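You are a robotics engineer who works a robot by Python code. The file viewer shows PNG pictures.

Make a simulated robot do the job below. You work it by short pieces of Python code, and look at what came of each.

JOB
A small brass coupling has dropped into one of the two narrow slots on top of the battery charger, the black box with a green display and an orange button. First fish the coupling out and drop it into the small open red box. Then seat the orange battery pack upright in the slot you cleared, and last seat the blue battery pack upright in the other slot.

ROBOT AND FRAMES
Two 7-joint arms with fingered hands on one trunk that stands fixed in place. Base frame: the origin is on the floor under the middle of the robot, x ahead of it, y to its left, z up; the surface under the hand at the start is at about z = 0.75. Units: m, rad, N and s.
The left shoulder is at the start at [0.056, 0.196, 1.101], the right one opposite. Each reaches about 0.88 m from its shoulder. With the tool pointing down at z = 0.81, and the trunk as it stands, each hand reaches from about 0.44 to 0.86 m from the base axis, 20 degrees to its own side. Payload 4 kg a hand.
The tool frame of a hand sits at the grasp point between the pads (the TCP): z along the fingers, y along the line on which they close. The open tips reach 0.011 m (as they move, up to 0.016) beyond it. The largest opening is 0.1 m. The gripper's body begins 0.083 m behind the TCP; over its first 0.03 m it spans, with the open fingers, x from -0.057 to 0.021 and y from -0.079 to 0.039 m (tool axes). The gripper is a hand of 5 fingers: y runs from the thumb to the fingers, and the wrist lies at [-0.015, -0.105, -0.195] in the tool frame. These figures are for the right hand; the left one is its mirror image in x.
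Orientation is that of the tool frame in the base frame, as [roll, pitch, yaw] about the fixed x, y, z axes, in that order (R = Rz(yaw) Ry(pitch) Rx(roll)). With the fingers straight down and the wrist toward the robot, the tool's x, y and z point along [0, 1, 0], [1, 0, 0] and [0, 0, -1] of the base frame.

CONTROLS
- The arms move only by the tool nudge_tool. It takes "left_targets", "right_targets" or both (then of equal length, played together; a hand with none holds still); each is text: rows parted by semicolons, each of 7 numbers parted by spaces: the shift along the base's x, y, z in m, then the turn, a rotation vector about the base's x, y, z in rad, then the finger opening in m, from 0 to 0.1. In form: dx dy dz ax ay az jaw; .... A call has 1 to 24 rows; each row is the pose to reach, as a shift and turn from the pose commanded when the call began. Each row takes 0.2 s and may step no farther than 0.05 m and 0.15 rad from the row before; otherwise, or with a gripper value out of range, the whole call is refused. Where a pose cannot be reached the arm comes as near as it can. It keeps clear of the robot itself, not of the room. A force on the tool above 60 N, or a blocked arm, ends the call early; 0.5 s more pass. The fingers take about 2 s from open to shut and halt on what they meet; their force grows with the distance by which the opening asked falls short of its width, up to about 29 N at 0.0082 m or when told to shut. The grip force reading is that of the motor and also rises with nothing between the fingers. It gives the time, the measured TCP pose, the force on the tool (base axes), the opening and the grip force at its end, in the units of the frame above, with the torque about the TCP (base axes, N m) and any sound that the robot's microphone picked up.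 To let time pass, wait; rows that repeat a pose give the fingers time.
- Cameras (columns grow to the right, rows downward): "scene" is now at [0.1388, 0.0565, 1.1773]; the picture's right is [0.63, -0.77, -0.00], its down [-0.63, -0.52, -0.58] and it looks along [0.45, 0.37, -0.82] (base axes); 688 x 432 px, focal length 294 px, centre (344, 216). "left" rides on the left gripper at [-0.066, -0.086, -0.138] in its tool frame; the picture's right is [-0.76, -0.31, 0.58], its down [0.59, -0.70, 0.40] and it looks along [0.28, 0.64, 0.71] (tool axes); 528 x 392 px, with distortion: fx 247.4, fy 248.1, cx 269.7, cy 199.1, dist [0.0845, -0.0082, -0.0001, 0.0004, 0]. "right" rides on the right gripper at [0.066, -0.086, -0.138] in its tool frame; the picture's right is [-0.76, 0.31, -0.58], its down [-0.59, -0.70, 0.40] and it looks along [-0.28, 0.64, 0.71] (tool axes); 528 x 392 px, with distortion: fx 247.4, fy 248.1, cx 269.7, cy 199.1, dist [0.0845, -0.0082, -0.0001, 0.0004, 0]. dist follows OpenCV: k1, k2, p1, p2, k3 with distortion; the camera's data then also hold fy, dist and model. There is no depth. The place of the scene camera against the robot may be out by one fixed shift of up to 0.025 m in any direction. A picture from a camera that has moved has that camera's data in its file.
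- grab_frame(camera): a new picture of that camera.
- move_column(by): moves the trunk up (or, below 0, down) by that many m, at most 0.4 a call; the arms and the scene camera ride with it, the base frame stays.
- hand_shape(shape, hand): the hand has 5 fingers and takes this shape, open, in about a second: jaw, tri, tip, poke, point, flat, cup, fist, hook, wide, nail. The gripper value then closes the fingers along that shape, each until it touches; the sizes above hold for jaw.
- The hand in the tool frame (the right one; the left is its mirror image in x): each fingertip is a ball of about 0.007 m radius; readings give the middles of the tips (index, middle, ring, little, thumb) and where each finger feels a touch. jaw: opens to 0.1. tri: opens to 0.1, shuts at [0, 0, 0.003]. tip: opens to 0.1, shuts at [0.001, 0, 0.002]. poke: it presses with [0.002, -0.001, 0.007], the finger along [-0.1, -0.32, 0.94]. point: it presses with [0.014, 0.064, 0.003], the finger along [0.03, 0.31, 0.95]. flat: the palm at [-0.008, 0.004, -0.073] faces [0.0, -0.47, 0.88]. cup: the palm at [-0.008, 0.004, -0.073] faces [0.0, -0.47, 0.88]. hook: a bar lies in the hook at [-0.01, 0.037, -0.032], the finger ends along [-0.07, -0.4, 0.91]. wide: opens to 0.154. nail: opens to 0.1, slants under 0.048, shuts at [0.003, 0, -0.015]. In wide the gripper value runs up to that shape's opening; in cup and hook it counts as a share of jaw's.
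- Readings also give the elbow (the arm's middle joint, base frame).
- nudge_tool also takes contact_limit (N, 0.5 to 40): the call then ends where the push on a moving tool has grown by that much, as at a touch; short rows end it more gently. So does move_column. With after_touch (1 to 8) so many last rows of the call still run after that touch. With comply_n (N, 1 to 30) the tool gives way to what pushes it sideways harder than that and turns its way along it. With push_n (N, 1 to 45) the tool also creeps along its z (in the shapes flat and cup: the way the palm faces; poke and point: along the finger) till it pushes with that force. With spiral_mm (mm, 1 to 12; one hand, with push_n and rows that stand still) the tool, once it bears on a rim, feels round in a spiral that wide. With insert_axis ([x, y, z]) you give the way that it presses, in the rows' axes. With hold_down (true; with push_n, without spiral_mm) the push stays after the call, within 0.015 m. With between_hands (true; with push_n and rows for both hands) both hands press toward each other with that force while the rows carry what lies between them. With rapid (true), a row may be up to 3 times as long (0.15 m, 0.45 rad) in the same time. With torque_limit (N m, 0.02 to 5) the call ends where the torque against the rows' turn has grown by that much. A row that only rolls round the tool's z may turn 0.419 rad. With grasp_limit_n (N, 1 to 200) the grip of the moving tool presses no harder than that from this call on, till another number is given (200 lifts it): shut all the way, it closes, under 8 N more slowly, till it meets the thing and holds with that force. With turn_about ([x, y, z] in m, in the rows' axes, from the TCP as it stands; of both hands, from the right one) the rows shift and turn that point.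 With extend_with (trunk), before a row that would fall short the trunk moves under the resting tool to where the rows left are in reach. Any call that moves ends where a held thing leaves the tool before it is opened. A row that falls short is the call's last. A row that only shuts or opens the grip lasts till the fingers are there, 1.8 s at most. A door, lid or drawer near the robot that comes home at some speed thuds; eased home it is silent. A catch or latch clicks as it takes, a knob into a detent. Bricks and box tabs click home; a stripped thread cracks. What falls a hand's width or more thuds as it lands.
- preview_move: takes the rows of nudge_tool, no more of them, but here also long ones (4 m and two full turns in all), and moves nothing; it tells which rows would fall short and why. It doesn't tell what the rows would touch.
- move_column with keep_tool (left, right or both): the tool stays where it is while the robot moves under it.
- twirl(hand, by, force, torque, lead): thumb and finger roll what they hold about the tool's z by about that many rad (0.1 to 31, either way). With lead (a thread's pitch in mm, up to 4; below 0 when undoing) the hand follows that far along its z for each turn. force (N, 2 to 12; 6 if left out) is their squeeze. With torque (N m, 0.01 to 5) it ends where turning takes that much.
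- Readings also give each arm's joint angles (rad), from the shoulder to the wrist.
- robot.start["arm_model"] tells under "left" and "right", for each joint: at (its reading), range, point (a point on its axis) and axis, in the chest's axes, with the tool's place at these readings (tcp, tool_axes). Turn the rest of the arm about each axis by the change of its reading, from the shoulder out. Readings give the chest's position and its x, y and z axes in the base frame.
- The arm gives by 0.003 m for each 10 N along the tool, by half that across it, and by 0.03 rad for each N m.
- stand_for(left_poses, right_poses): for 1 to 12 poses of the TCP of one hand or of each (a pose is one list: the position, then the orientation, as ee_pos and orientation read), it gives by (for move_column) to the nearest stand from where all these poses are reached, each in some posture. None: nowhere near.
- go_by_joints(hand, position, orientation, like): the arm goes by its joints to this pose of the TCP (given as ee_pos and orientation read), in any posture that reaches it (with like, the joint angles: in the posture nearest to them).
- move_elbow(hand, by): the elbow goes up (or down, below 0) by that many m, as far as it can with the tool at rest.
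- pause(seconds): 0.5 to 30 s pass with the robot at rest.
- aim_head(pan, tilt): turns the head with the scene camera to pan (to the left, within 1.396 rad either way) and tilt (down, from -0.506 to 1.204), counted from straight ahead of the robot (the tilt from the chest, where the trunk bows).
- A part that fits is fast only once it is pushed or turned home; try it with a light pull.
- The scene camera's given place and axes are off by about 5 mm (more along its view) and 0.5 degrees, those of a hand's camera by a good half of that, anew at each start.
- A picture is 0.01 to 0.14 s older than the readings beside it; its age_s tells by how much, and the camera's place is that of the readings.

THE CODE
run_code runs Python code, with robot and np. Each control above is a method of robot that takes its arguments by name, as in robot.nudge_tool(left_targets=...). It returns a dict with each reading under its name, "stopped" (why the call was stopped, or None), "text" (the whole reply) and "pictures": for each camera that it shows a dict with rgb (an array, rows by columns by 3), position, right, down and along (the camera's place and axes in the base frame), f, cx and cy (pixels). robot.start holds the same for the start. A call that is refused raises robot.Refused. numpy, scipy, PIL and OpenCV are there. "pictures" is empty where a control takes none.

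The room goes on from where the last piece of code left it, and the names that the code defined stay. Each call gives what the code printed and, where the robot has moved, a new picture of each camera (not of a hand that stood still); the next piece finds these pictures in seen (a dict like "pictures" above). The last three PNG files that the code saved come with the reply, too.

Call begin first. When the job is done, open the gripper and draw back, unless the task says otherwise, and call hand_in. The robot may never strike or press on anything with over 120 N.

Request:
begin()

```text
The code runs in /workdir/runs/start0.
time_s: 0.0
left_ee_pos: [0.4841, 0.3942, 1.095]
left_orientation: [3.141, 0.001, 1.571]
left_ft_force: [-0.2, -0.3, 0.2]
left_moment: [0.01, 0.0, -0.03]
left_width: 0.0998
left_finger_force: 0.1
left_shape: jaw
left_fingertips: [[-0.0061, 0.0548, 0.0004], [0.0111, 0.0566, 0.0045], [0.0276, 0.058, -0.0005], [0.0421, 0.0534, -0.0213], [-0.0002, -0.0576, 0.0035]]
left_joint angles: [1.107, 1.063, -0.119, 1.913, 1.18, -1.955, 0.384]
left_elbow: [0.2149, 0.4926, 1.0306]
right_ee_pos: [0.6222, -0.0459, 0.9933]
right_orientation: [-3.142, 0.001, 1.57]
right_ft_force: [-0.2, -0.2, 0.2]
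right_moment: [0.01, 0.03, -0.04]
right_width: 0.1
right_finger_force: 0.1
right_shape: jaw
right_fingertips: [[0.007, 0.0551, 0.0006], [-0.0116, 0.057, 0.0035], [-0.0275, 0.057, -0.0001], [-0.0433, 0.053, -0.0204], [0.0005, -0.0582, 0.0029]]
right_joint angles: [1.194, 0.133, -0.55, 1.672, 0.351, -1.96, 0.607]
right_elbow: [0.3696, -0.2245, 0.96]
trunk travel left (down, up): [-0.3, 0.447]
chest position: [0.0374, -0.0002, 1.1029]
chest axes: [[0.9925, -0.0003, -0.1223], [0.0002, 1.0, -0.0001], [0.1223, 0.0001, 0.9925]]
head pan, tilt: [0.688, 0.956]
at 0 s; pictures: scene, right, left
```

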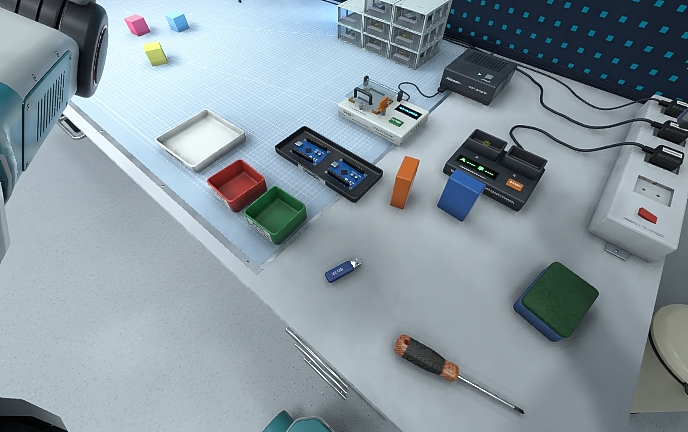

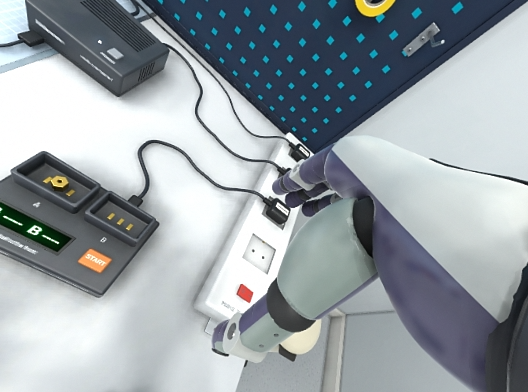

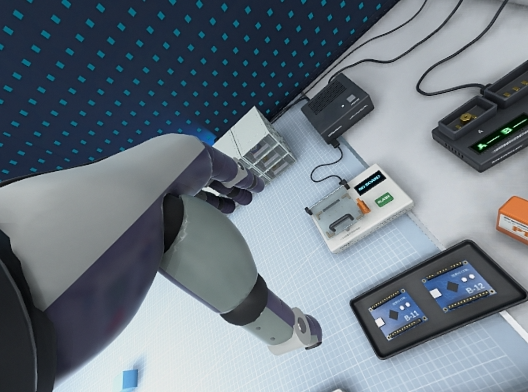

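```python
import numpy as np, cv2
from PIL import Image
print(robot.start.keys())
P=robot.start['pictures']
for k,v in P.items():
    print(k,{a:b for a,b in v.items() if a!='rgb'})
def crop(pic,box,s,name):
    im=Image.fromarray(pic['rgb'] if isinstance(pic,dict) else pic).crop(box)
    im=im.resize((int(im.width*s),int(im.height*s)),Image.LANCZOS); im.save(name)
crop(P['scene'],(370,100,570,240),5,'a.png')
crop(P['right'],(0,130,180,310),5,'b.png')
crop(P['left'],(408,50,528,250),5,'c.png')
print(robot.start['arm_model'])
```

```text
dict_keys(['stopped', 'text', 'time_s', 'left_ee_pos', 'left_orientation', 'left_ft_force', 'left_moment', 'left_width', 'left_finger_force', 'left_shape', 'left_fingertips', 'left_joint angles', 'left_elbow', 'right_ee_pos', 'right_orientation', 'right_ft_force', 'right_moment', 'right_width', 'right_finger_force', 'right_shape', 'right_fingertips', 'right_joint angles', 'right_elbow', 'trunk travel left (down, up)', 'chest position', 'chest axes', 'head pan, tilt', 'pictures', 'arm_model'])
scene {'position': array([0.1388, 0.0565, 1.1773]), 'right': array([ 6.347e-01, -7.728e-01, -2.000e-04]), 'down': array([-0.6314, -0.5184, -0.5767]), 'along': array([ 0.4456,  0.3661, -0.817 ]), 'f': 294.4, 'cx': 344.0, 'cy': 216.0, 'age_s': 0.133}
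right {'position': array([0.5369, 0.0218, 1.131 ]), 'right': array([ 0.3053, -0.7577,  0.5767]), 'down': array([-0.7042, -0.5873, -0.3988]), 'along': array([ 0.641 , -0.2844, -0.713 ]), 'f': 247.4, 'cx': 269.7, 'cy': 199.1, 'fy': 248.1, 'dist': array([ 0.0845, -0.0082, -0.0001,  0.0004,  0.    ]), 'model': 'radial', 'age_s': 0.138}
left {'position': array([0.3976, 0.3295, 1.2333]), 'right': array([-0.3075, -0.7565, -0.5772]), 'down': array([-0.7029,  0.5895, -0.3981]), 'along': array([ 0.6413,  0.2833, -0.7131]), 'f': 247.4, 'cx': 269.7, 'cy': 199.1, 'fy': 248.1, 'dist': array([ 0.0845, -0.0082, -0.0001,  0.0004,  0.    ]), 'model': 'radial', 'age_s': 0.126}
{'left': {'at': [1.10724, 1.06291, -0.11798, 1.91323, 1.18002, -1.9539, 0.3838], 'range': [[-1.15192, 2.96706], [-0.40143, 2.56563], [-2.56563, 2.56563], [0.03491, 2.51327], [-2.86234, 2.86234], [-2.00713, 2.00713], [-3.00197, 3.00197]], 'point': [[0.0195, 0.1251, 0.0003], [0.0195, 0.196, 0.0003], [0.0643, 0.286, -0.0221], [0.1851, 0.4942, -0.0486], [0.2394, 0.4834, 0.0416], [0.3166, 0.4085, 0.2282], [0.3548, 0.4085, 0.1887]], 'axis': [[0.0, -1.0, -0.0001], [0.4468, -0.0001, 0.8946], [-0.4351, -0.8738, 0.2172], [0.7236, -0.4829, -0.4931], [-0.3585, 0.3475, -0.8664], [-0.2697, -0.9271, -0.2603], [-0.6949, 0.0003, 0.7191]], 'slides': [False, False, False, False, False, False, False], 'tcp': [0.4448, 0.3935, 0.0476], 'tool_axes': [[0.0004, 1.0, 0.0], [0.9925, -0.0004, 0.1222], [0.1222, 0.0, -0.9925]]}, 'right': {'at': [1.19398, 0.1323, -0.54995, 1.67133, 0.35116, -1.95931, 0.6079], 'range': [[-1.15192, 2.96706], [-0.40143, 2.56563], [-2.56563, 2.56563], [0.03491, 2.51327], [-2.86234, 2.86234], [-2.00713, 2.00713], [-3.00197, 3.00197]], 'point': [[0.0195, -0.1254, 0.0002], [0.0195, -0.1963, 0.0002], [0.1144, -0.2099, -0.0373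], [0.3474, -0.2258, -0.1014], [0.4051, -0.1746, -0.029], [0.4661, -0.0608, 0.1434], [0.5043, -0.0608, 0.1039]], 'axis': [[0.0, -1.0, -0.0001], [-0.3675, 0.0001, -0.93], [0.9219, -0.1318, -0.3643], [0.0875, -0.8452, 0.5273], [0.283, 0.5286, 0.8003], [0.4108, -0.8208, 0.3969], [0.6949, 0.0, -0.7191]], 'slides': [False, False, False, False, False, False, False], 'tcp': [0.5943, -0.0458, -0.0372], 'tool_axes': [[-0.0001, 1.0, 0.0], [0.9925, 0.0001, 0.1222], [0.1222, 0.0, -0.9925]]}}
at 0 s; pictures: a.png, b.png, c.png
```

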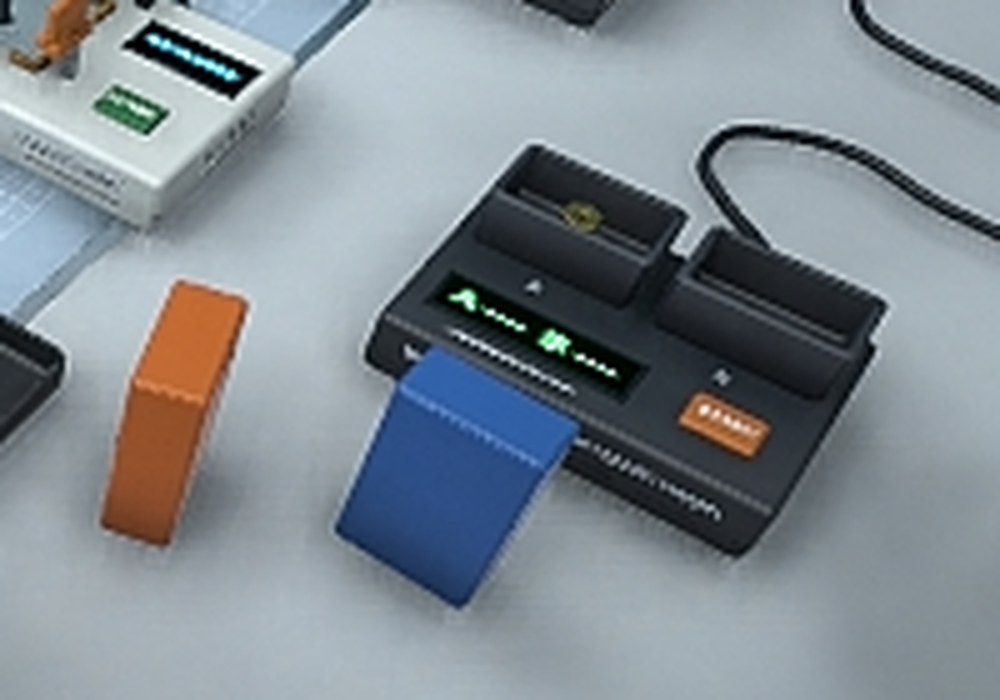

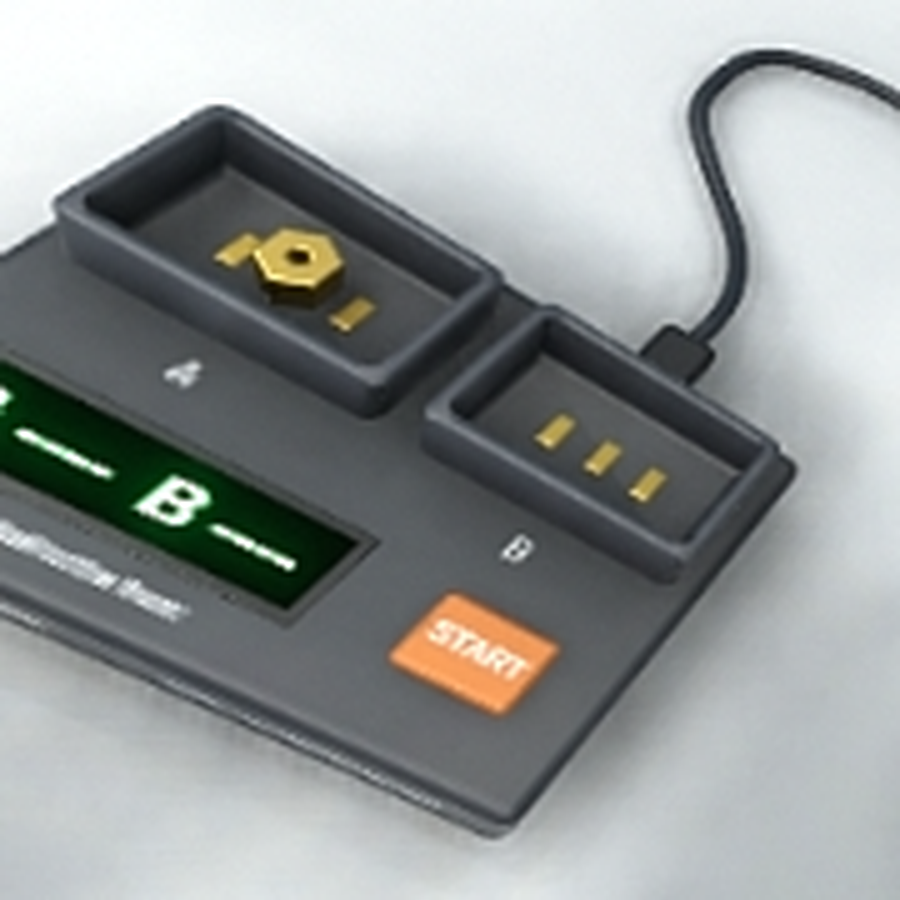

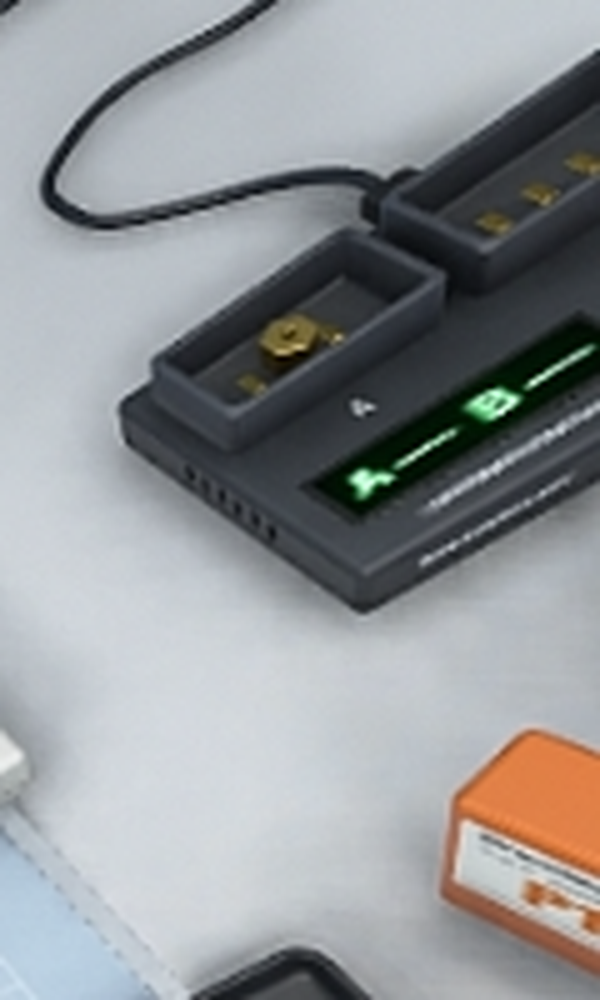

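```python
from scipy.spatial.transform import Rotation as Rot
np.set_printoptions(precision=4,suppress=True)
def K(p): return np.array([[p['f'],0,p['cx']],[0,p.get('fy',p['f']),p['cy']],[0,0,1.]])
def D(p): return np.array(p.get('dist',np.zeros(5)),float)
def RM(p):
    M=np.array([p['right'],p['down'],p['along']]).T
    u,s,vt=np.linalg.svd(M); return u@vt
def ray(p,uv):
    xy=cv2.undistortPointsIter(np.array([[uv]],float),K(p),D(p),None,None,(3,50,1e-9))[0,0]
    d=RM(p)@np.array([xy[0],xy[1],1]); return np.array(p['position']),d/np.linalg.norm(d)
def onz(p,uv,z):
    o,d=ray(p,uv); return o+d*(z-o[2])/d[2]
def proj(p,X):
    X=np.atleast_2d(np.array(X,float)); c=(X-p['position'])@RM(p)
    return cv2.projectPoints(c,np.zeros(3),np.zeros(3),K(p),D(p))[0][:,0]
def tri(*obs):
    A=np.zeros((3,3));b=np.zeros(3);rs=[]
    for p,uv in obs:
        o,d=ray(p,uv);M=np.eye(3)-np.outer(d,d);A+=M;b+=M@o;rs.append((o,M))
    X=np.linalg.solve(A,b); return X,[round(float(np.linalg.norm(M@(X-o))),4) for o,M in rs]
S,Rr,L=P['scene'],P['right'],P['left']
def c2(box,s,u,v): return (box[0]+u/s-0.5,box[1]+v/s-0.5)
sa=lambda u,v:(S,c2((370,100),5,u,v)); rb=lambda u,v:(Rr,c2((0,130),5,u,v)); lc=lambda u,v:(L,c2((408,50),5,u,v))
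print('nut',tri(sa(582,215),rb(299,257),lc(290,333)),tri(rb(299,257),lc(290,333)))
print('A far-left',tri(sa(533,145),rb(215,105),lc(150,365)))
print('A near-left',tri(sa(492,188),rb(55,203),lc(236,415)))
print('A near-right',tri(sa(645,260),rb(373,385),lc(445,275)))
print('A far-right',tri(sa(690,212),rb(502,275),lc(345,228)))
print('B near-left',tri(sa(672,275),rb(424,410),lc(488,255)))
print('B near-right',tri(sa(845,355),rb(680,560)))
print('B far-right',tri(sa(888,303),rb(782,443)))
print('start',tri(sa(725,425),rb(477,652)))
for n,uv in dict(red=(237,180),green=(276,208),or1=(390.5,205),or2=(403,209),bl1=(437,206),bl2=(462,221),ch=(517,211),ch2=(443,172)).items(): print(n,onz(S,uv,0.75),onz(S,uv,0.78))
```

```text
nut (array([0.6678, 0.1282, 0.7909]), [0.0043, 0.0026, 0.0045]) (array([0.6656, 0.1286, 0.7995]), [0.0012, 0.0012])
A far-left (array([0.6852, 0.1599, 0.7976]), [0.0038, 0.0024, 0.0037])
A near-left (array([0.6494, 0.1595, 0.7988]), [0.0041, 0.0021, 0.0041])
A near-right (array([0.6494, 0.0977, 0.7978]), [0.004, 0.0023, 0.0048])
A far-right (array([0.686 , 0.0967, 0.7972]), [0.0038, 0.0032, 0.0035])
B near-left (array([0.6494, 0.087 , 0.7963]), [0.0037, 0.0027, 0.0037])
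B near-right (array([0.65 , 0.025, 0.791]), [0.0027, 0.0027])
B far-right (array([0.6893, 0.0228, 0.7896]), [0.0039, 0.0039])
start (array([0.6176, 0.046 , 0.7673]), [0.0037, 0.0037])
red [0.306  0.4632 0.75  ] [0.2943 0.4346 0.78  ]
green [0.3074 0.3545 0.75  ] [0.2956 0.3335 0.78  ]
or1 [0.4447 0.198  0.75  ] [0.4232 0.1881 0.78  ]
or2 [0.4515 0.1754 0.75  ] [0.4295 0.1671 0.78  ]
bl1 [0.4965 0.1313 0.75  ] [0.4714 0.1261 0.78  ]
bl2 [0.495  0.0811 0.75  ] [0.47   0.0794 0.78  ]
ch [0.5777 0.0146 0.75  ] [0.5469 0.0175 0.78  ]
ch2 [0.5793 0.1639 0.75  ] [0.5483 0.1564 0.78  ]
at 0 s; pictures: none, as the robot has not moved
```

```python
st=dict(robot.start)
def upd(r):
    global st
    st={**st,**r}; return r
def pose(h): return np.array(st[h+'_ee_pos']),Rot.from_euler('xyz',st[h+'_orientation'])
def down(yaw): return Rot.from_euler('xyz',[np.pi,0,yaw])
def rows_to(h,pos=None,R=None,jaw=None,step=0.03,astep=0.12,hold=0,n=None):
    p0,R0=pose(h)
    d=np.zeros(3) if pos is None else np.array(pos)-p0
    rv=np.zeros(3) if R is None else (R*R0.inv()).as_rotvec()
    if jaw is None: jaw=JAW[h]
    if n is None: n=max(1,int(np.ceil(max(np.linalg.norm(d)/step,np.linalg.norm(rv)/astep))))
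    rows=[list(d*(i+1)/n)+list(rv*(i+1)/n)+[jaw] for i in range(n)]
    rows+= [rows[-1]]*hold
    return rows
def fmt(rows): return '; '.join(' '.join('%.5f'%x for x in r) for r in rows)
JAW={'left':0.1,'right':0.1}
def show(h):
    print(h,'pos',st[h+'_ee_pos'],'ori',st[h+'_orientation'],'F',st[h+'_ft_force'],'M',st[h+'_moment'],'w',st[h+'_width'],'grip',st[h+'_finger_force'],'stop',st.get('stopped'))
def go(h,pos=None,R=None,jaw=None,step=0.03,astep=0.12,hold=0,n=None,quiet=False,**kw):
    rows=rows_to(h,pos,R,jaw,step,astep,hold,n)
    if jaw is not None: JAW[h]=jaw
    r=upd(robot.nudge_tool(**{h+'_targets':fmt(rows)},**kw))
    if not quiet: show(h)
    return r
def prev(h,pos=None,R=None,**k):
    print(robot.preview_move(**{h+'_targets':fmt(rows_to(h,pos,R,**k))})['text'])
prev('right',[0.667,0.11,0.92],down(np.pi))
print(robot.stand_for(right_poses=[[0.667,0.128,0.79,np.pi,0,np.pi],[0.667,0.128,0.9,np.pi,0,np.pi],[0.30,0.44,0.82,np.pi,0,np.pi]])['text'])
print(robot.stand_for(left_poses=[[0.667,0.128,0.79,np.pi,0,0],[0.667,0.128,0.9,np.pi,0,0],[0.30,0.44,0.82,np.pi,0,np.pi/2]])['text'])
print(robot.stand_for(left_poses=[[0.667,0.128,0.79,np.pi,0,0],[0.667,0.128,0.9,np.pi,0,0],[0.30,0.44,0.82,np.pi,0,0]])['text'])
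prev('left',[0.667,0.128,0.79],down(0))
prev('right',[0.667,0.128,0.79],down(np.pi))
prev('right',[0.30,0.44,0.82],down(np.pi))
prev('left',[0.30,0.44,0.82],down(np.pi/2))
prev('left',[0.30,0.44,0.82],down(0))
```

```text
every row is in reach
right fingertips at the last pose, as now bent (base frame): [[0.661, 0.165, 0.92], [0.678, 0.167, 0.916], [0.695, 0.167, 0.92], [0.71, 0.163, 0.941], [0.667, 0.052, 0.917]]
by: None
by: -0.2
by: -0.2
every row is in reach
left fingertips at the last pose, as now bent (base frame): [[0.661, 0.072, 0.791], [0.678, 0.07, 0.787], [0.695, 0.069, 0.791], [0.71, 0.074, 0.812], [0.667, 0.185, 0.788]]
right hand would fall short: row 14 (row 14: the arm is stretched; short by 0.008 m and 0.052 rad; the last pose is in reach with the trunk moved by -0.05 m; with extend_with the robot looks for a place from which the rows are in reach)
right fingertips at the last pose, as now bent (base frame): [[0.661, 0.183, 0.79], [0.678, 0.185, 0.786], [0.695, 0.185, 0.79], [0.71, 0.181, 0.811], [0.667, 0.07, 0.787]]
right hand would fall short: row 20, 21 (row 20: joint 2 at its end (1 is at the shoulder); short by 0.031 m and 0.07 rad; no clear posture reaches the last pose from here; it does with the tool turned by [0.367, 0.367, 0.0] rad about the base axes; with extend_with the robot looks for a place from which the rows are in reach)
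right fingertips at the last pose, as now bent (base frame): [[0.294, 0.495, 0.82], [0.311, 0.497, 0.816], [0.328, 0.497, 0.82], [0.343, 0.493, 0.841], [0.3, 0.382, 0.817]]
every row is in reach
left fingertips at the last pose, as now bent (base frame): [[0.355, 0.433, 0.821], [0.357, 0.45, 0.817], [0.358, 0.467, 0.821], [0.353, 0.482, 0.842], [0.242, 0.439, 0.818]]
every row is in reach
left fingertips at the last pose, as now bent (base frame): [[0.294, 0.384, 0.821], [0.311, 0.382, 0.817], [0.328, 0.381, 0.821], [0.343, 0.386, 0.842], [0.3, 0.497, 0.818]]
at 0 s; pictures: scene
```

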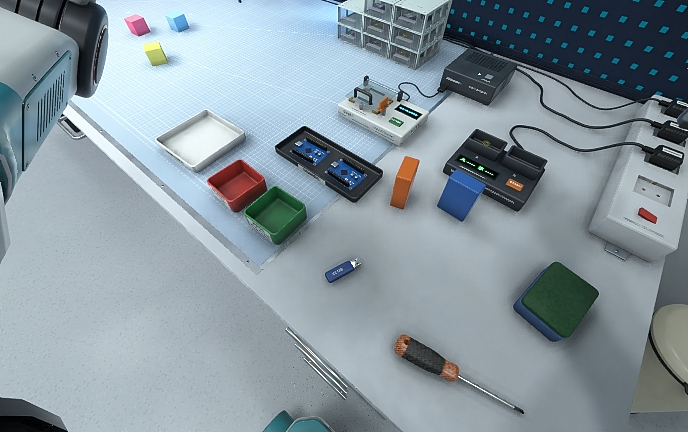

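```python
r=go('left',[0.64,0.20,0.95],down(0))
r=upd(robot.hand_shape(shape='tip',hand='left'))
print(r['text'])
```

```text
left pos [0.6413, 0.1985, 0.9502] ori [3.141, 0.0, 0.0] F [0.3, 0.1, -0.1] M [-0.02, 0.03, 0.02] w 0.0998 grip 0.0 stop None
time_s: 5.0
left_ee_pos: [0.6412, 0.1988, 0.9503]
left_orientation: [3.141, 0.0, 0.0]
left_ft_force: [0.2, -0.7, 1.0]
left_moment: [0.01, -0.01, -0.01]
left_width: 0.0998
left_finger_force: 0.0
left_shape: tip
left_fingertips: [[-0.0015, 0.0551, -0.0003], [0.0094, -0.0087, -0.0263], [0.0244, -0.0135, -0.0329], [0.0353, -0.0132, -0.0396], [-0.0002, -0.0576, 0.0035]]
left_joint angles: [1.374, 0.469, -0.586, 0.99, 1.459, -1.827, -1.148]
left_elbow: [0.3649, 0.3369, 1.0242]
right_ee_pos: [0.6238, -0.0455, 0.9925]
right_orientation: [-3.14, 0.001, 1.57]
right_ft_force: [-0.2, 0.5, -0.5]
right_moment: [0.02, 0.01, -0.01]
right_width: 0.1
right_finger_force: 0.1
right_shape: jaw
right_fingertips: [[0.007, 0.0551, 0.0006], [-0.0116, 0.057, 0.0035], [-0.0275, 0.057, -0.0001], [-0.0433, 0.053, -0.0204], [0.0005, -0.0582, 0.0029]]
right_joint angles: [1.197, 0.131, -0.55, 1.669, 0.351, -1.962, 0.607]
right_elbow: [0.3692, -0.2255, 0.9585]
trunk travel left (down, up): [-0.3, 0.447]
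chest position: [0.0379, -0.0003, 1.1007]
chest axes: [[0.9924, 0.0001, -0.1233], [-0.0001, 1.0, 0.0], [0.1233, 0.0001, 0.9924]]
head pan, tilt: [0.688, 0.956]
at 5 s; pictures: scene, left
```

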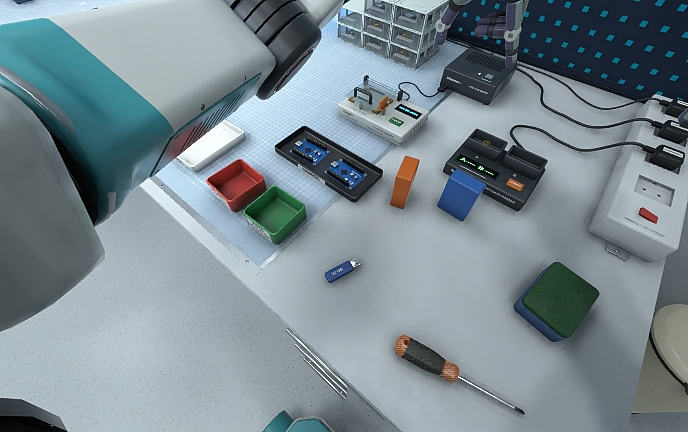

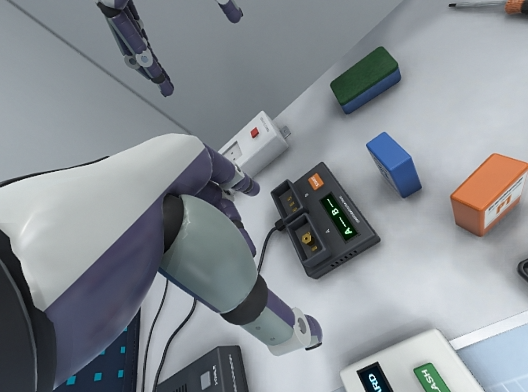

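```python
V={}
V['l0']=seen['left']
go('left',[0.667,0.16,0.87],down(0))
V['l1']=robot.grab_frame(camera='left')['pictures']['left']
go('left',[0.70,0.07,0.87],down(0))
V['l2']=robot.grab_frame(camera='left')['pictures']['left']
go('left',[0.667,0.128,0.85],down(0))
V['l3']=robot.grab_frame(camera='left')['pictures']['left']
def around(pic,X,hw,s,name,marks=None):
    u,v=proj(pic,X)[0]; box=(int(u-hw),int(v-hw),int(u-hw)+2*hw,int(v-hw)+2*hw)
    im=np.array(Image.fromarray(pic['rgb']).crop(box).resize((2*hw*s,2*hw*s),Image.BICUBIC))
    if marks is not None:
        for poly in marks:
            q=(proj(pic,poly)+0.5-np.array(box[:2]))*s
            if len(q)==1: cv2.circle(im,tuple(np.round(q[0]).astype(int)),3,(255,0,0),-1)
            else: cv2.polylines(im,[np.round(q).astype(np.int32)],True,(255,0,0),1,cv2.LINE_AA)
    Image.fromarray(im).save(name); print(name,box,s); return box
for k in ['l1','l2','l3']: around(V[k],[0.667,0.11,0.80],70,7,k+'.png')
```

```text
left pos [0.6674, 0.1604, 0.8696] ori [3.141, 0.0, 0.0] F [-0.6, 0.7, -0.1] M [0.03, -0.01, 0.0] w 0.0997 grip 0.0 stop None
left pos [0.6986, 0.0712, 0.8713] ori [3.141, 0.001, 0.0] F [-0.1, 0.6, 0.0] M [-0.03, -0.01, -0.01] w 0.0997 grip 0.1 stop None
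left pos [0.6668, 0.1264, 0.8512] ori [3.141, -0.002, 0.0] F [0.5, -0.1, -0.8] M [-0.01, 0.03, -0.01] w 0.0997 grip 0.1 stop None
l1.png (226, 152, 366, 292) 7
l2.png (305, 223, 445, 363) 7
l3.png (229, 177, 369, 317) 7
at 9 s; pictures: scene, left, l1.png, l2.png, l3.png
```

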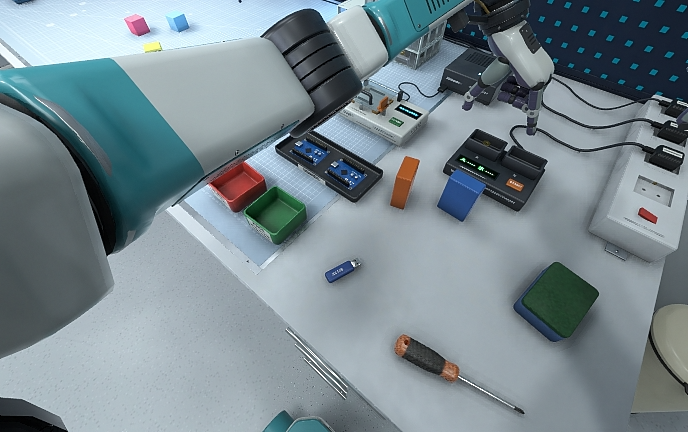

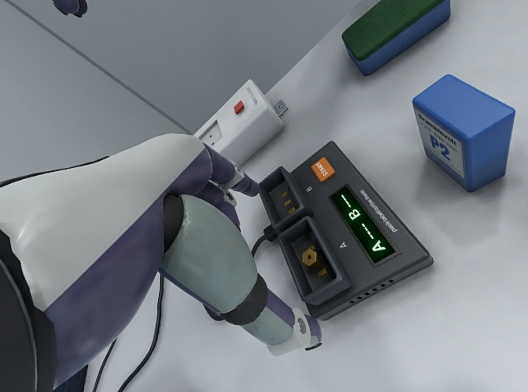

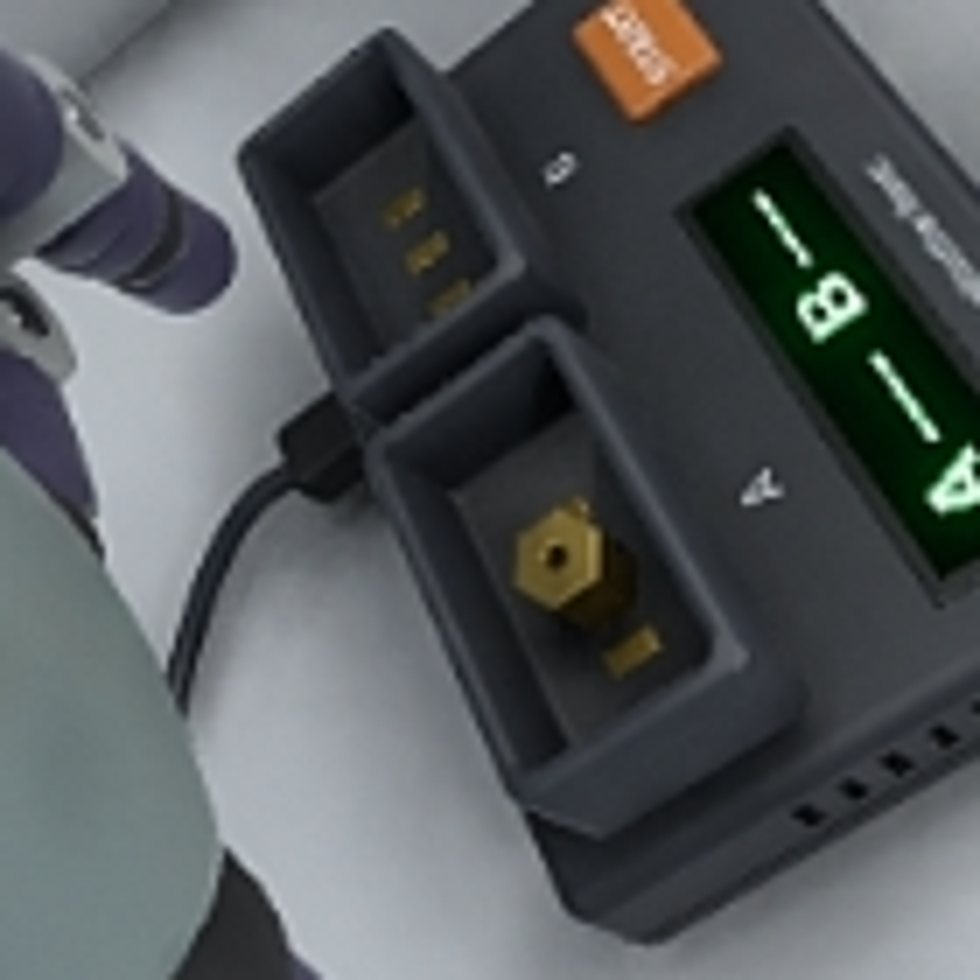

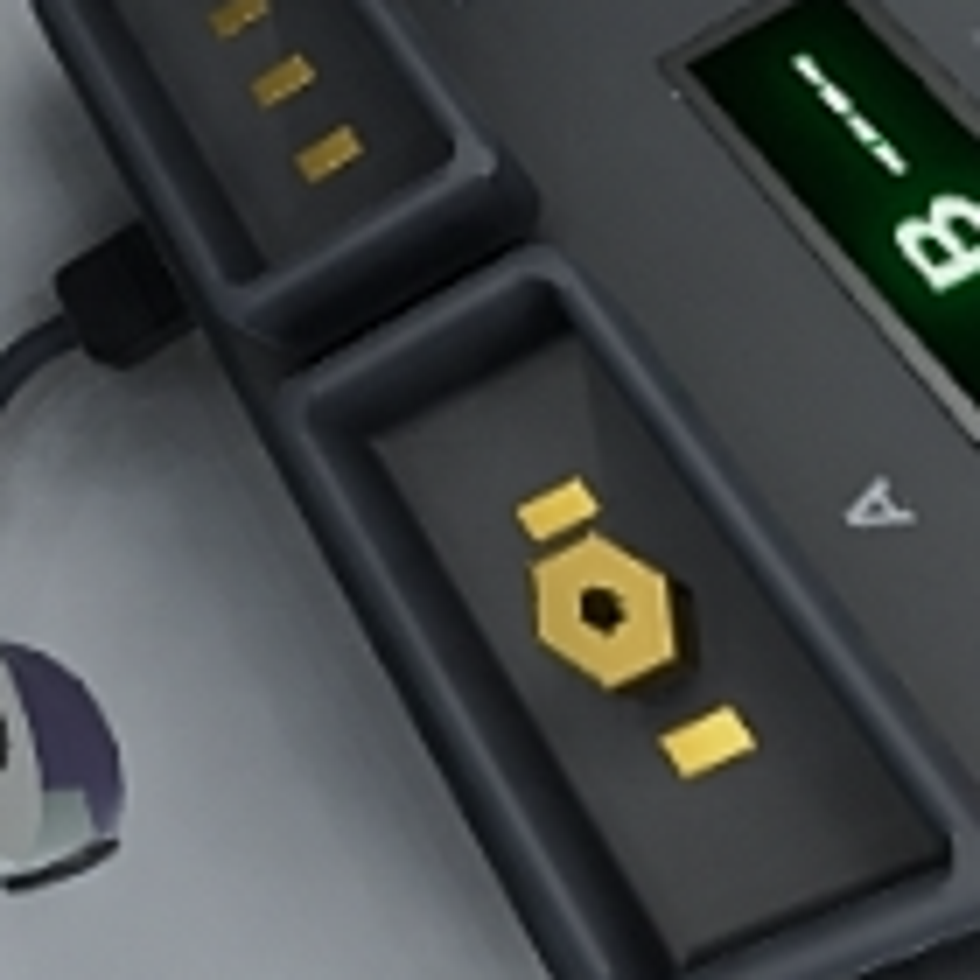

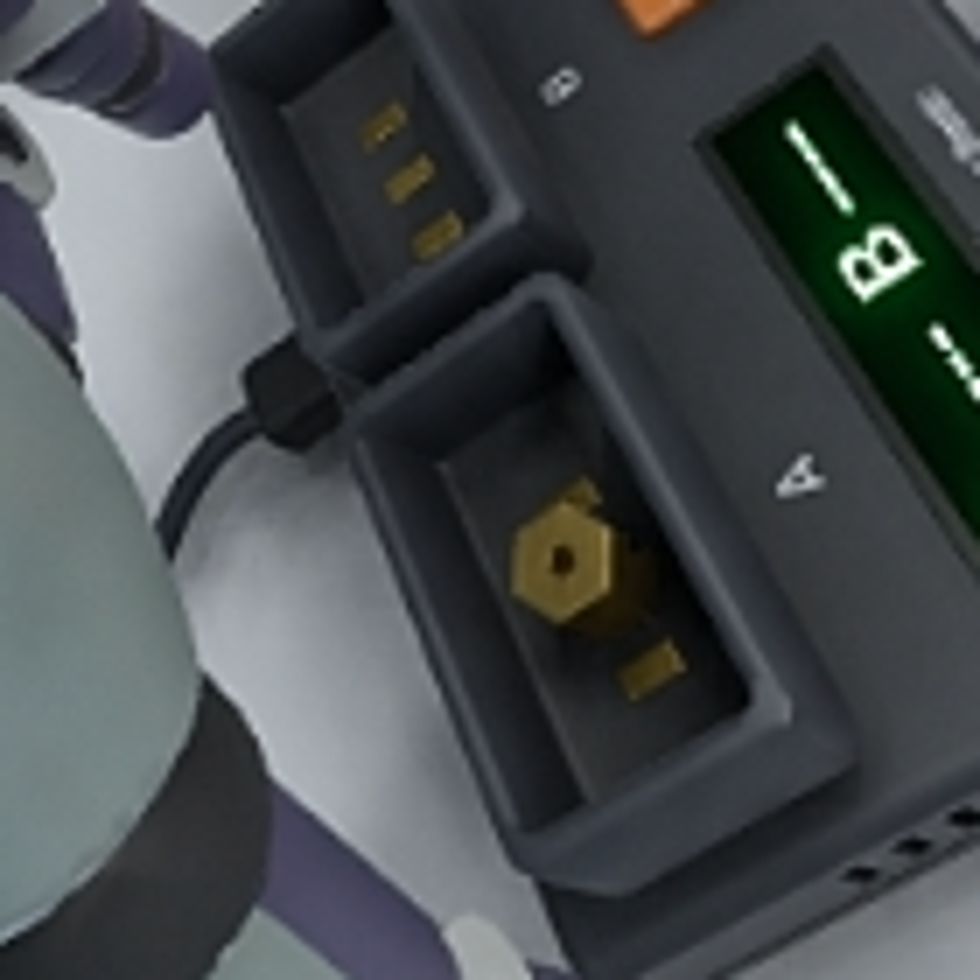

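```python
f1=lambda u,v:(V['l1'],c2((226,152),7,u,v)); f2=lambda u,v:(V['l2'],c2((305,223),7,u,v)); f3=lambda u,v:(V['l3'],c2((229,177),7,u,v))
print('hole',tri(f1(556,557),f2(602,610),f3(562,561)), tri(f1(556,557),f2(602,610),f3(562,561),rb(299,257)))
print('contact A1',tri(f1(633,651),f2(707,742),f3(651,669)),tri(f1(633,651),f2(707,742),f3(651,669),rb(238,249)))
print('contact B1',tri(f1(450,298),f2(329,155),f3(438,236)))
print('contact B2',tri(f1(427,253),f2(283,81),f3(409,179)),tri(f1(427,253),f2(283,81),f3(409,179),rb(602,457)))
print('contact B3',tri(f1(404,208),f2(239,15),f3(383,126)))
print('floor corner',tri(f1(452,492),f2(370,441),f3(442,464)))
print('rim near-left',tri(f1(732,660),f3(775,712)))
print('rim B near-left',tri(f1(515,268),f2(477,158),f3(510,213)))
X,_=tri(f1(556,557),f2(602,610),f3(562,561))
for uv in [(594,532),(667,575),(676,652),(610,690),(538,640),(531,567)]: print(onz(*f2(*uv),X[2])-X)
print('contact A3', onz(*f2(558,509),0.784))
```

```text
hole (array([0.6635, 0.1223, 0.7983]), [0.0006, 0.0007, 0.0013]) (array([0.6619, 0.1254, 0.8051]), [0.0015, 0.0017, 0.0015, 0.001])
contact A1 (array([0.6638, 0.1339, 0.7846]), [0.0007, 0.0009, 0.0014]) (array([0.6617, 0.1371, 0.7932]), [0.0018, 0.0022, 0.0016, 0.0013])
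contact B1 (array([0.6632, 0.0629, 0.7867]), [0.0003, 0.001, 0.0012])
contact B2 (array([0.6633, 0.0506, 0.7859]), [0.0006, 0.0008, 0.0013]) (array([0.6616, 0.0558, 0.793 ]), [0.0014, 0.0017, 0.0013, 0.0007])
contact B3 (array([0.6634, 0.0389, 0.7859]), [0.0006, 0.001, 0.0013])
floor corner (array([0.6776, 0.0949, 0.7864]), [0.0005, 0.001, 0.0014])
rim near-left (array([0.651 , 0.1456, 0.7886]), [0.0001, 0.0001])
rim B near-left (array([0.6472, 0.0793, 0.8029]), [0.0006, 0.0006, 0.0011])
[-0.0031 -0.0058  0.    ]
[-0.0068  0.0003  0.    ]
[-0.0033  0.0063  0.    ]
[0.0042 0.0067 0.    ]
[0.0077 0.0004 0.    ]
[ 0.0044 -0.0056  0.    ]
contact A3 [0.6643 0.1103 0.784 ]
at 9 s; pictures: none, as the robot has not moved
```

```python
def snap(name,h='left',wait=0.6):
    upd(robot.pause(seconds=wait))
    r=robot.grab_frame(camera=h); p=dict(r['pictures'][h]); p['tp'],p['tR']=pose(h); V[name]=p; return p
go('right',[0.58,-0.20,0.99])
snap('c0')
go('left',[0.69,0.09,0.89],down(0)); snap('c1')
go('left',[0.68,0.16,0.89],down(0.7)); snap('c2')
go('left',[0.66,0.17,0.89],down(1.5)); snap('c3')
go('left',[0.72,0.16,0.90],down(1.5)); snap('c4')
go('left',[0.54,0.21,0.91],down(1.5)); snap('c5')
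go('left',[0.54,0.12,0.91],down(0.6)); snap('c6')
go('left',[0.64,0.11,0.89],down(-0.5)); snap('c7')
def mosaic(keys,name,cols=2):
    ims=[V[k]['rgb'] for k in keys]
    while len(ims)%cols: ims.append(np.zeros_like(ims[0]))
    Image.fromarray(np.vstack([np.hstack(ims[i:i+cols]) for i in range(0,len(ims),cols)])).save(name)
mosaic(['c0','c1','c2','c3'],'m1.png'); mosaic(['c4','c5','c6','c7'],'m2.png')
```

```text
right pos [0.5805, -0.1965, 0.9893] ori [-3.141, -0.001, 1.574] F [1.2, -0.3, 0.0] M [0.02, 0.0, -0.02] w 0.1 grip 0.0 stop None
left pos [0.6903, 0.0911, 0.8888] ori [3.141, 0.001, 0.0] F [0.2, 0.3, 0.1] M [0.02, -0.01, -0.04] w 0.0997 grip 0.0 stop None
left pos [0.6793, 0.1591, 0.8925] ori [3.139, 0.0, 0.706] F [0.9, -0.2, -0.1] M [0.03, 0.01, -0.02] w 0.0997 grip 0.0 stop None
left pos [0.6591, 0.1704, 0.8894] ori [-3.135, 0.0, 1.499] F [0.1, -0.2, -0.2] M [0.05, -0.02, 0.02] w 0.0997 grip 0.1 stop None
left pos [0.7225, 0.1626, 0.8973] ori [-3.14, -0.003, 1.5] F [-0.5, 0.3, -0.6] M [-0.01, -0.01, 0.02] w 0.0997 grip 0.1 stop None
left pos [0.5375, 0.2109, 0.9114] ori [-3.14, 0.001, 1.498] F [0.9, -0.2, -0.2] M [-0.01, -0.01, 0.02] w 0.0997 grip 0.0 stop None
left pos [0.5385, 0.1217, 0.9085] ori [3.138, 0.003, 0.605] F [-0.1, -0.2, -0.3] M [-0.03, 0.02, 0.0] w 0.0997 grip 0.1 stop None
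left pos [0.6413, 0.1092, 0.8921] ori [-3.14, -0.003, -0.501] F [-0.1, -0.2, -0.1] M [0.01, -0.01, -0.01] w 0.0997 grip 0.1 stop None
at 29 s; pictures: scene, right, left, m1.png, m2.png
```

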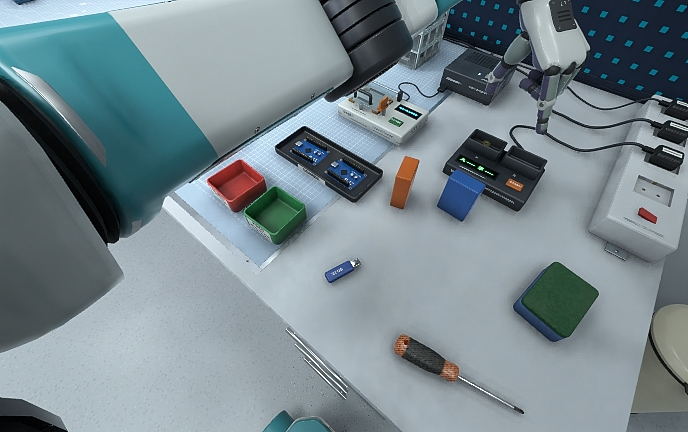

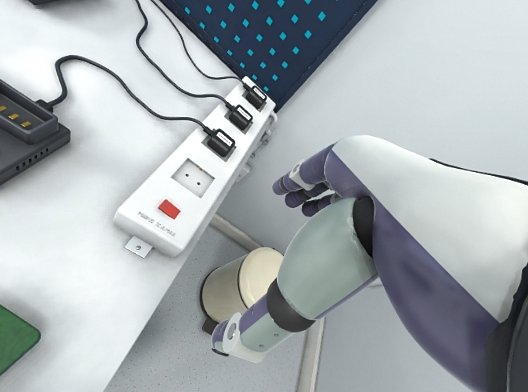

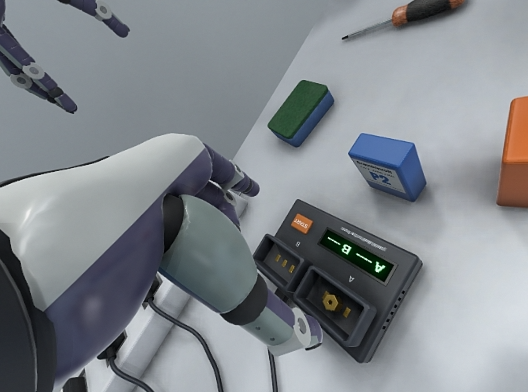

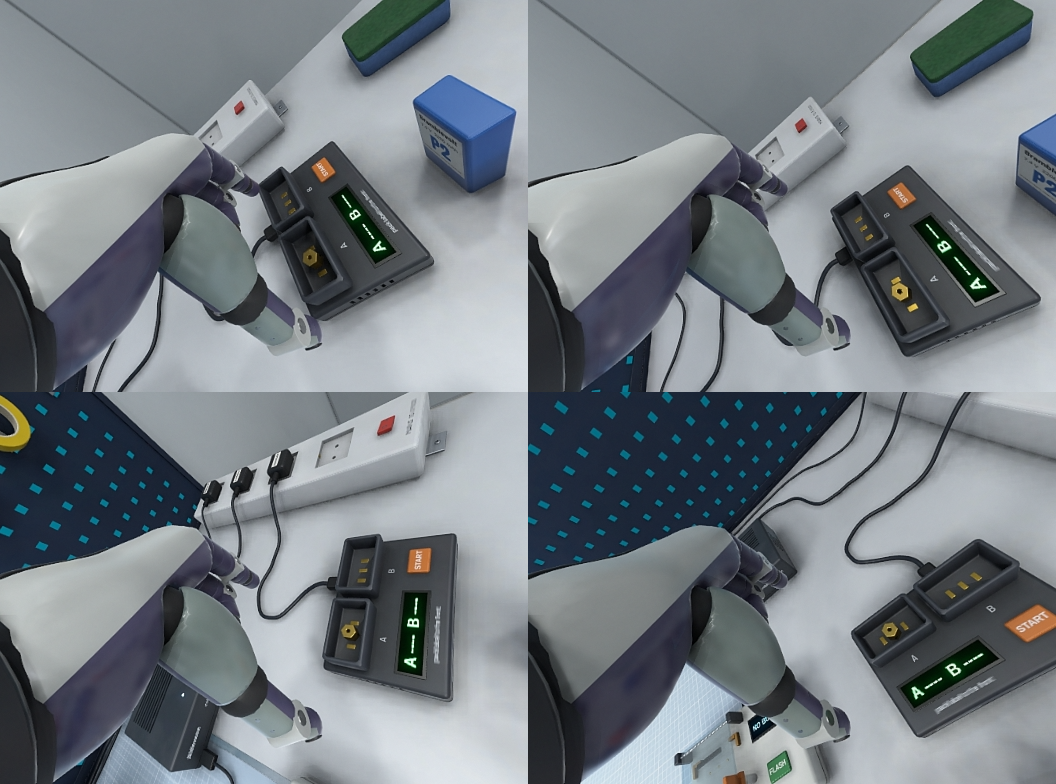

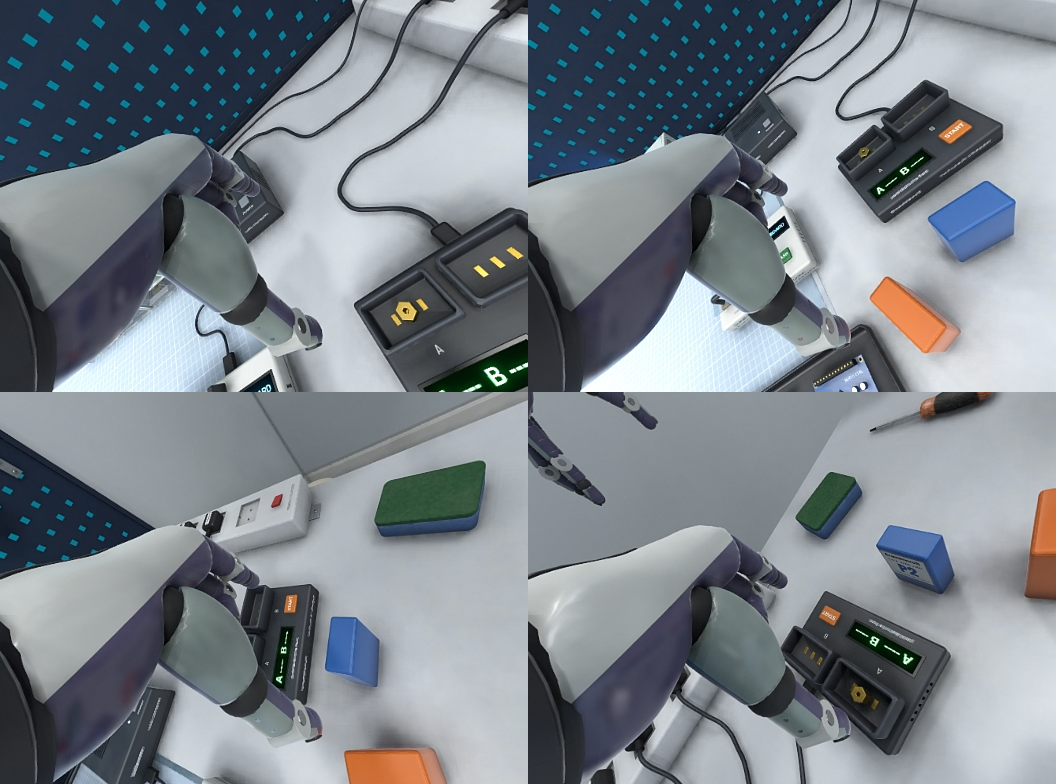

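```python
from scipy.optimize import least_squares
from scipy import ndimage as ndi
pts0=dict(hole=[0.6625,0.124,0.802],A1=[0.6625,0.136,0.789],B1=[0.6625,0.065,0.789],B2=[0.6625,0.053,0.789],B3=[0.6625,0.041,0.789])
keys=['c0','c1','c2','c3','c4','c5','c7','l1','l2']
tiles=[]
for k in keys:
    p=V[k]; u,v=proj(p,[0.6625,0.09,0.79])[0]; b=(int(u)-75,int(v)-75)
    im=np.array(Image.fromarray(p['rgb']).crop((b[0],b[1],b[0]+150,b[1]+150)).resize((450,450),Image.BICUBIC))
    for n,X in pts0.items():
        q=(proj(p,X)[0]+0.5-b)*3; cv2.circle(im,tuple(q.astype(int)),2,(255,0,0),-1)
    tiles.append(im)
Image.fromarray(np.vstack([np.hstack(tiles[i:i+3]) for i in (0,3,6)])).save('t.png')
for k in keys[:7]:
    p=V[k]; print(k,p['tR'].inv().apply(p['position']-p['tp']),p['tR'].inv().apply(p['along']),p['age_s'])
```

```text
c0 [-0.0655 -0.087  -0.1378] [0.2815 0.6404 0.7146] 0.106
c1 [-0.067  -0.0862 -0.139 ] [0.2828 0.6405 0.714 ] 0.105
c2 [-0.0664 -0.0867 -0.1389] [0.2833 0.6415 0.7129] 0.119
c3 [-0.0645 -0.0856 -0.1387] [0.2832 0.6405 0.7139] 0.133
c4 [-0.0649 -0.0861 -0.1399] [0.2833 0.6416 0.7128] 0.113
c5 [-0.0648 -0.0864 -0.1384] [0.2837 0.6421 0.7123] 0.13
c7 [-0.0675 -0.0855 -0.1384] [0.282  0.6418 0.7131] 0.103
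at 29 s; pictures: t.png
```

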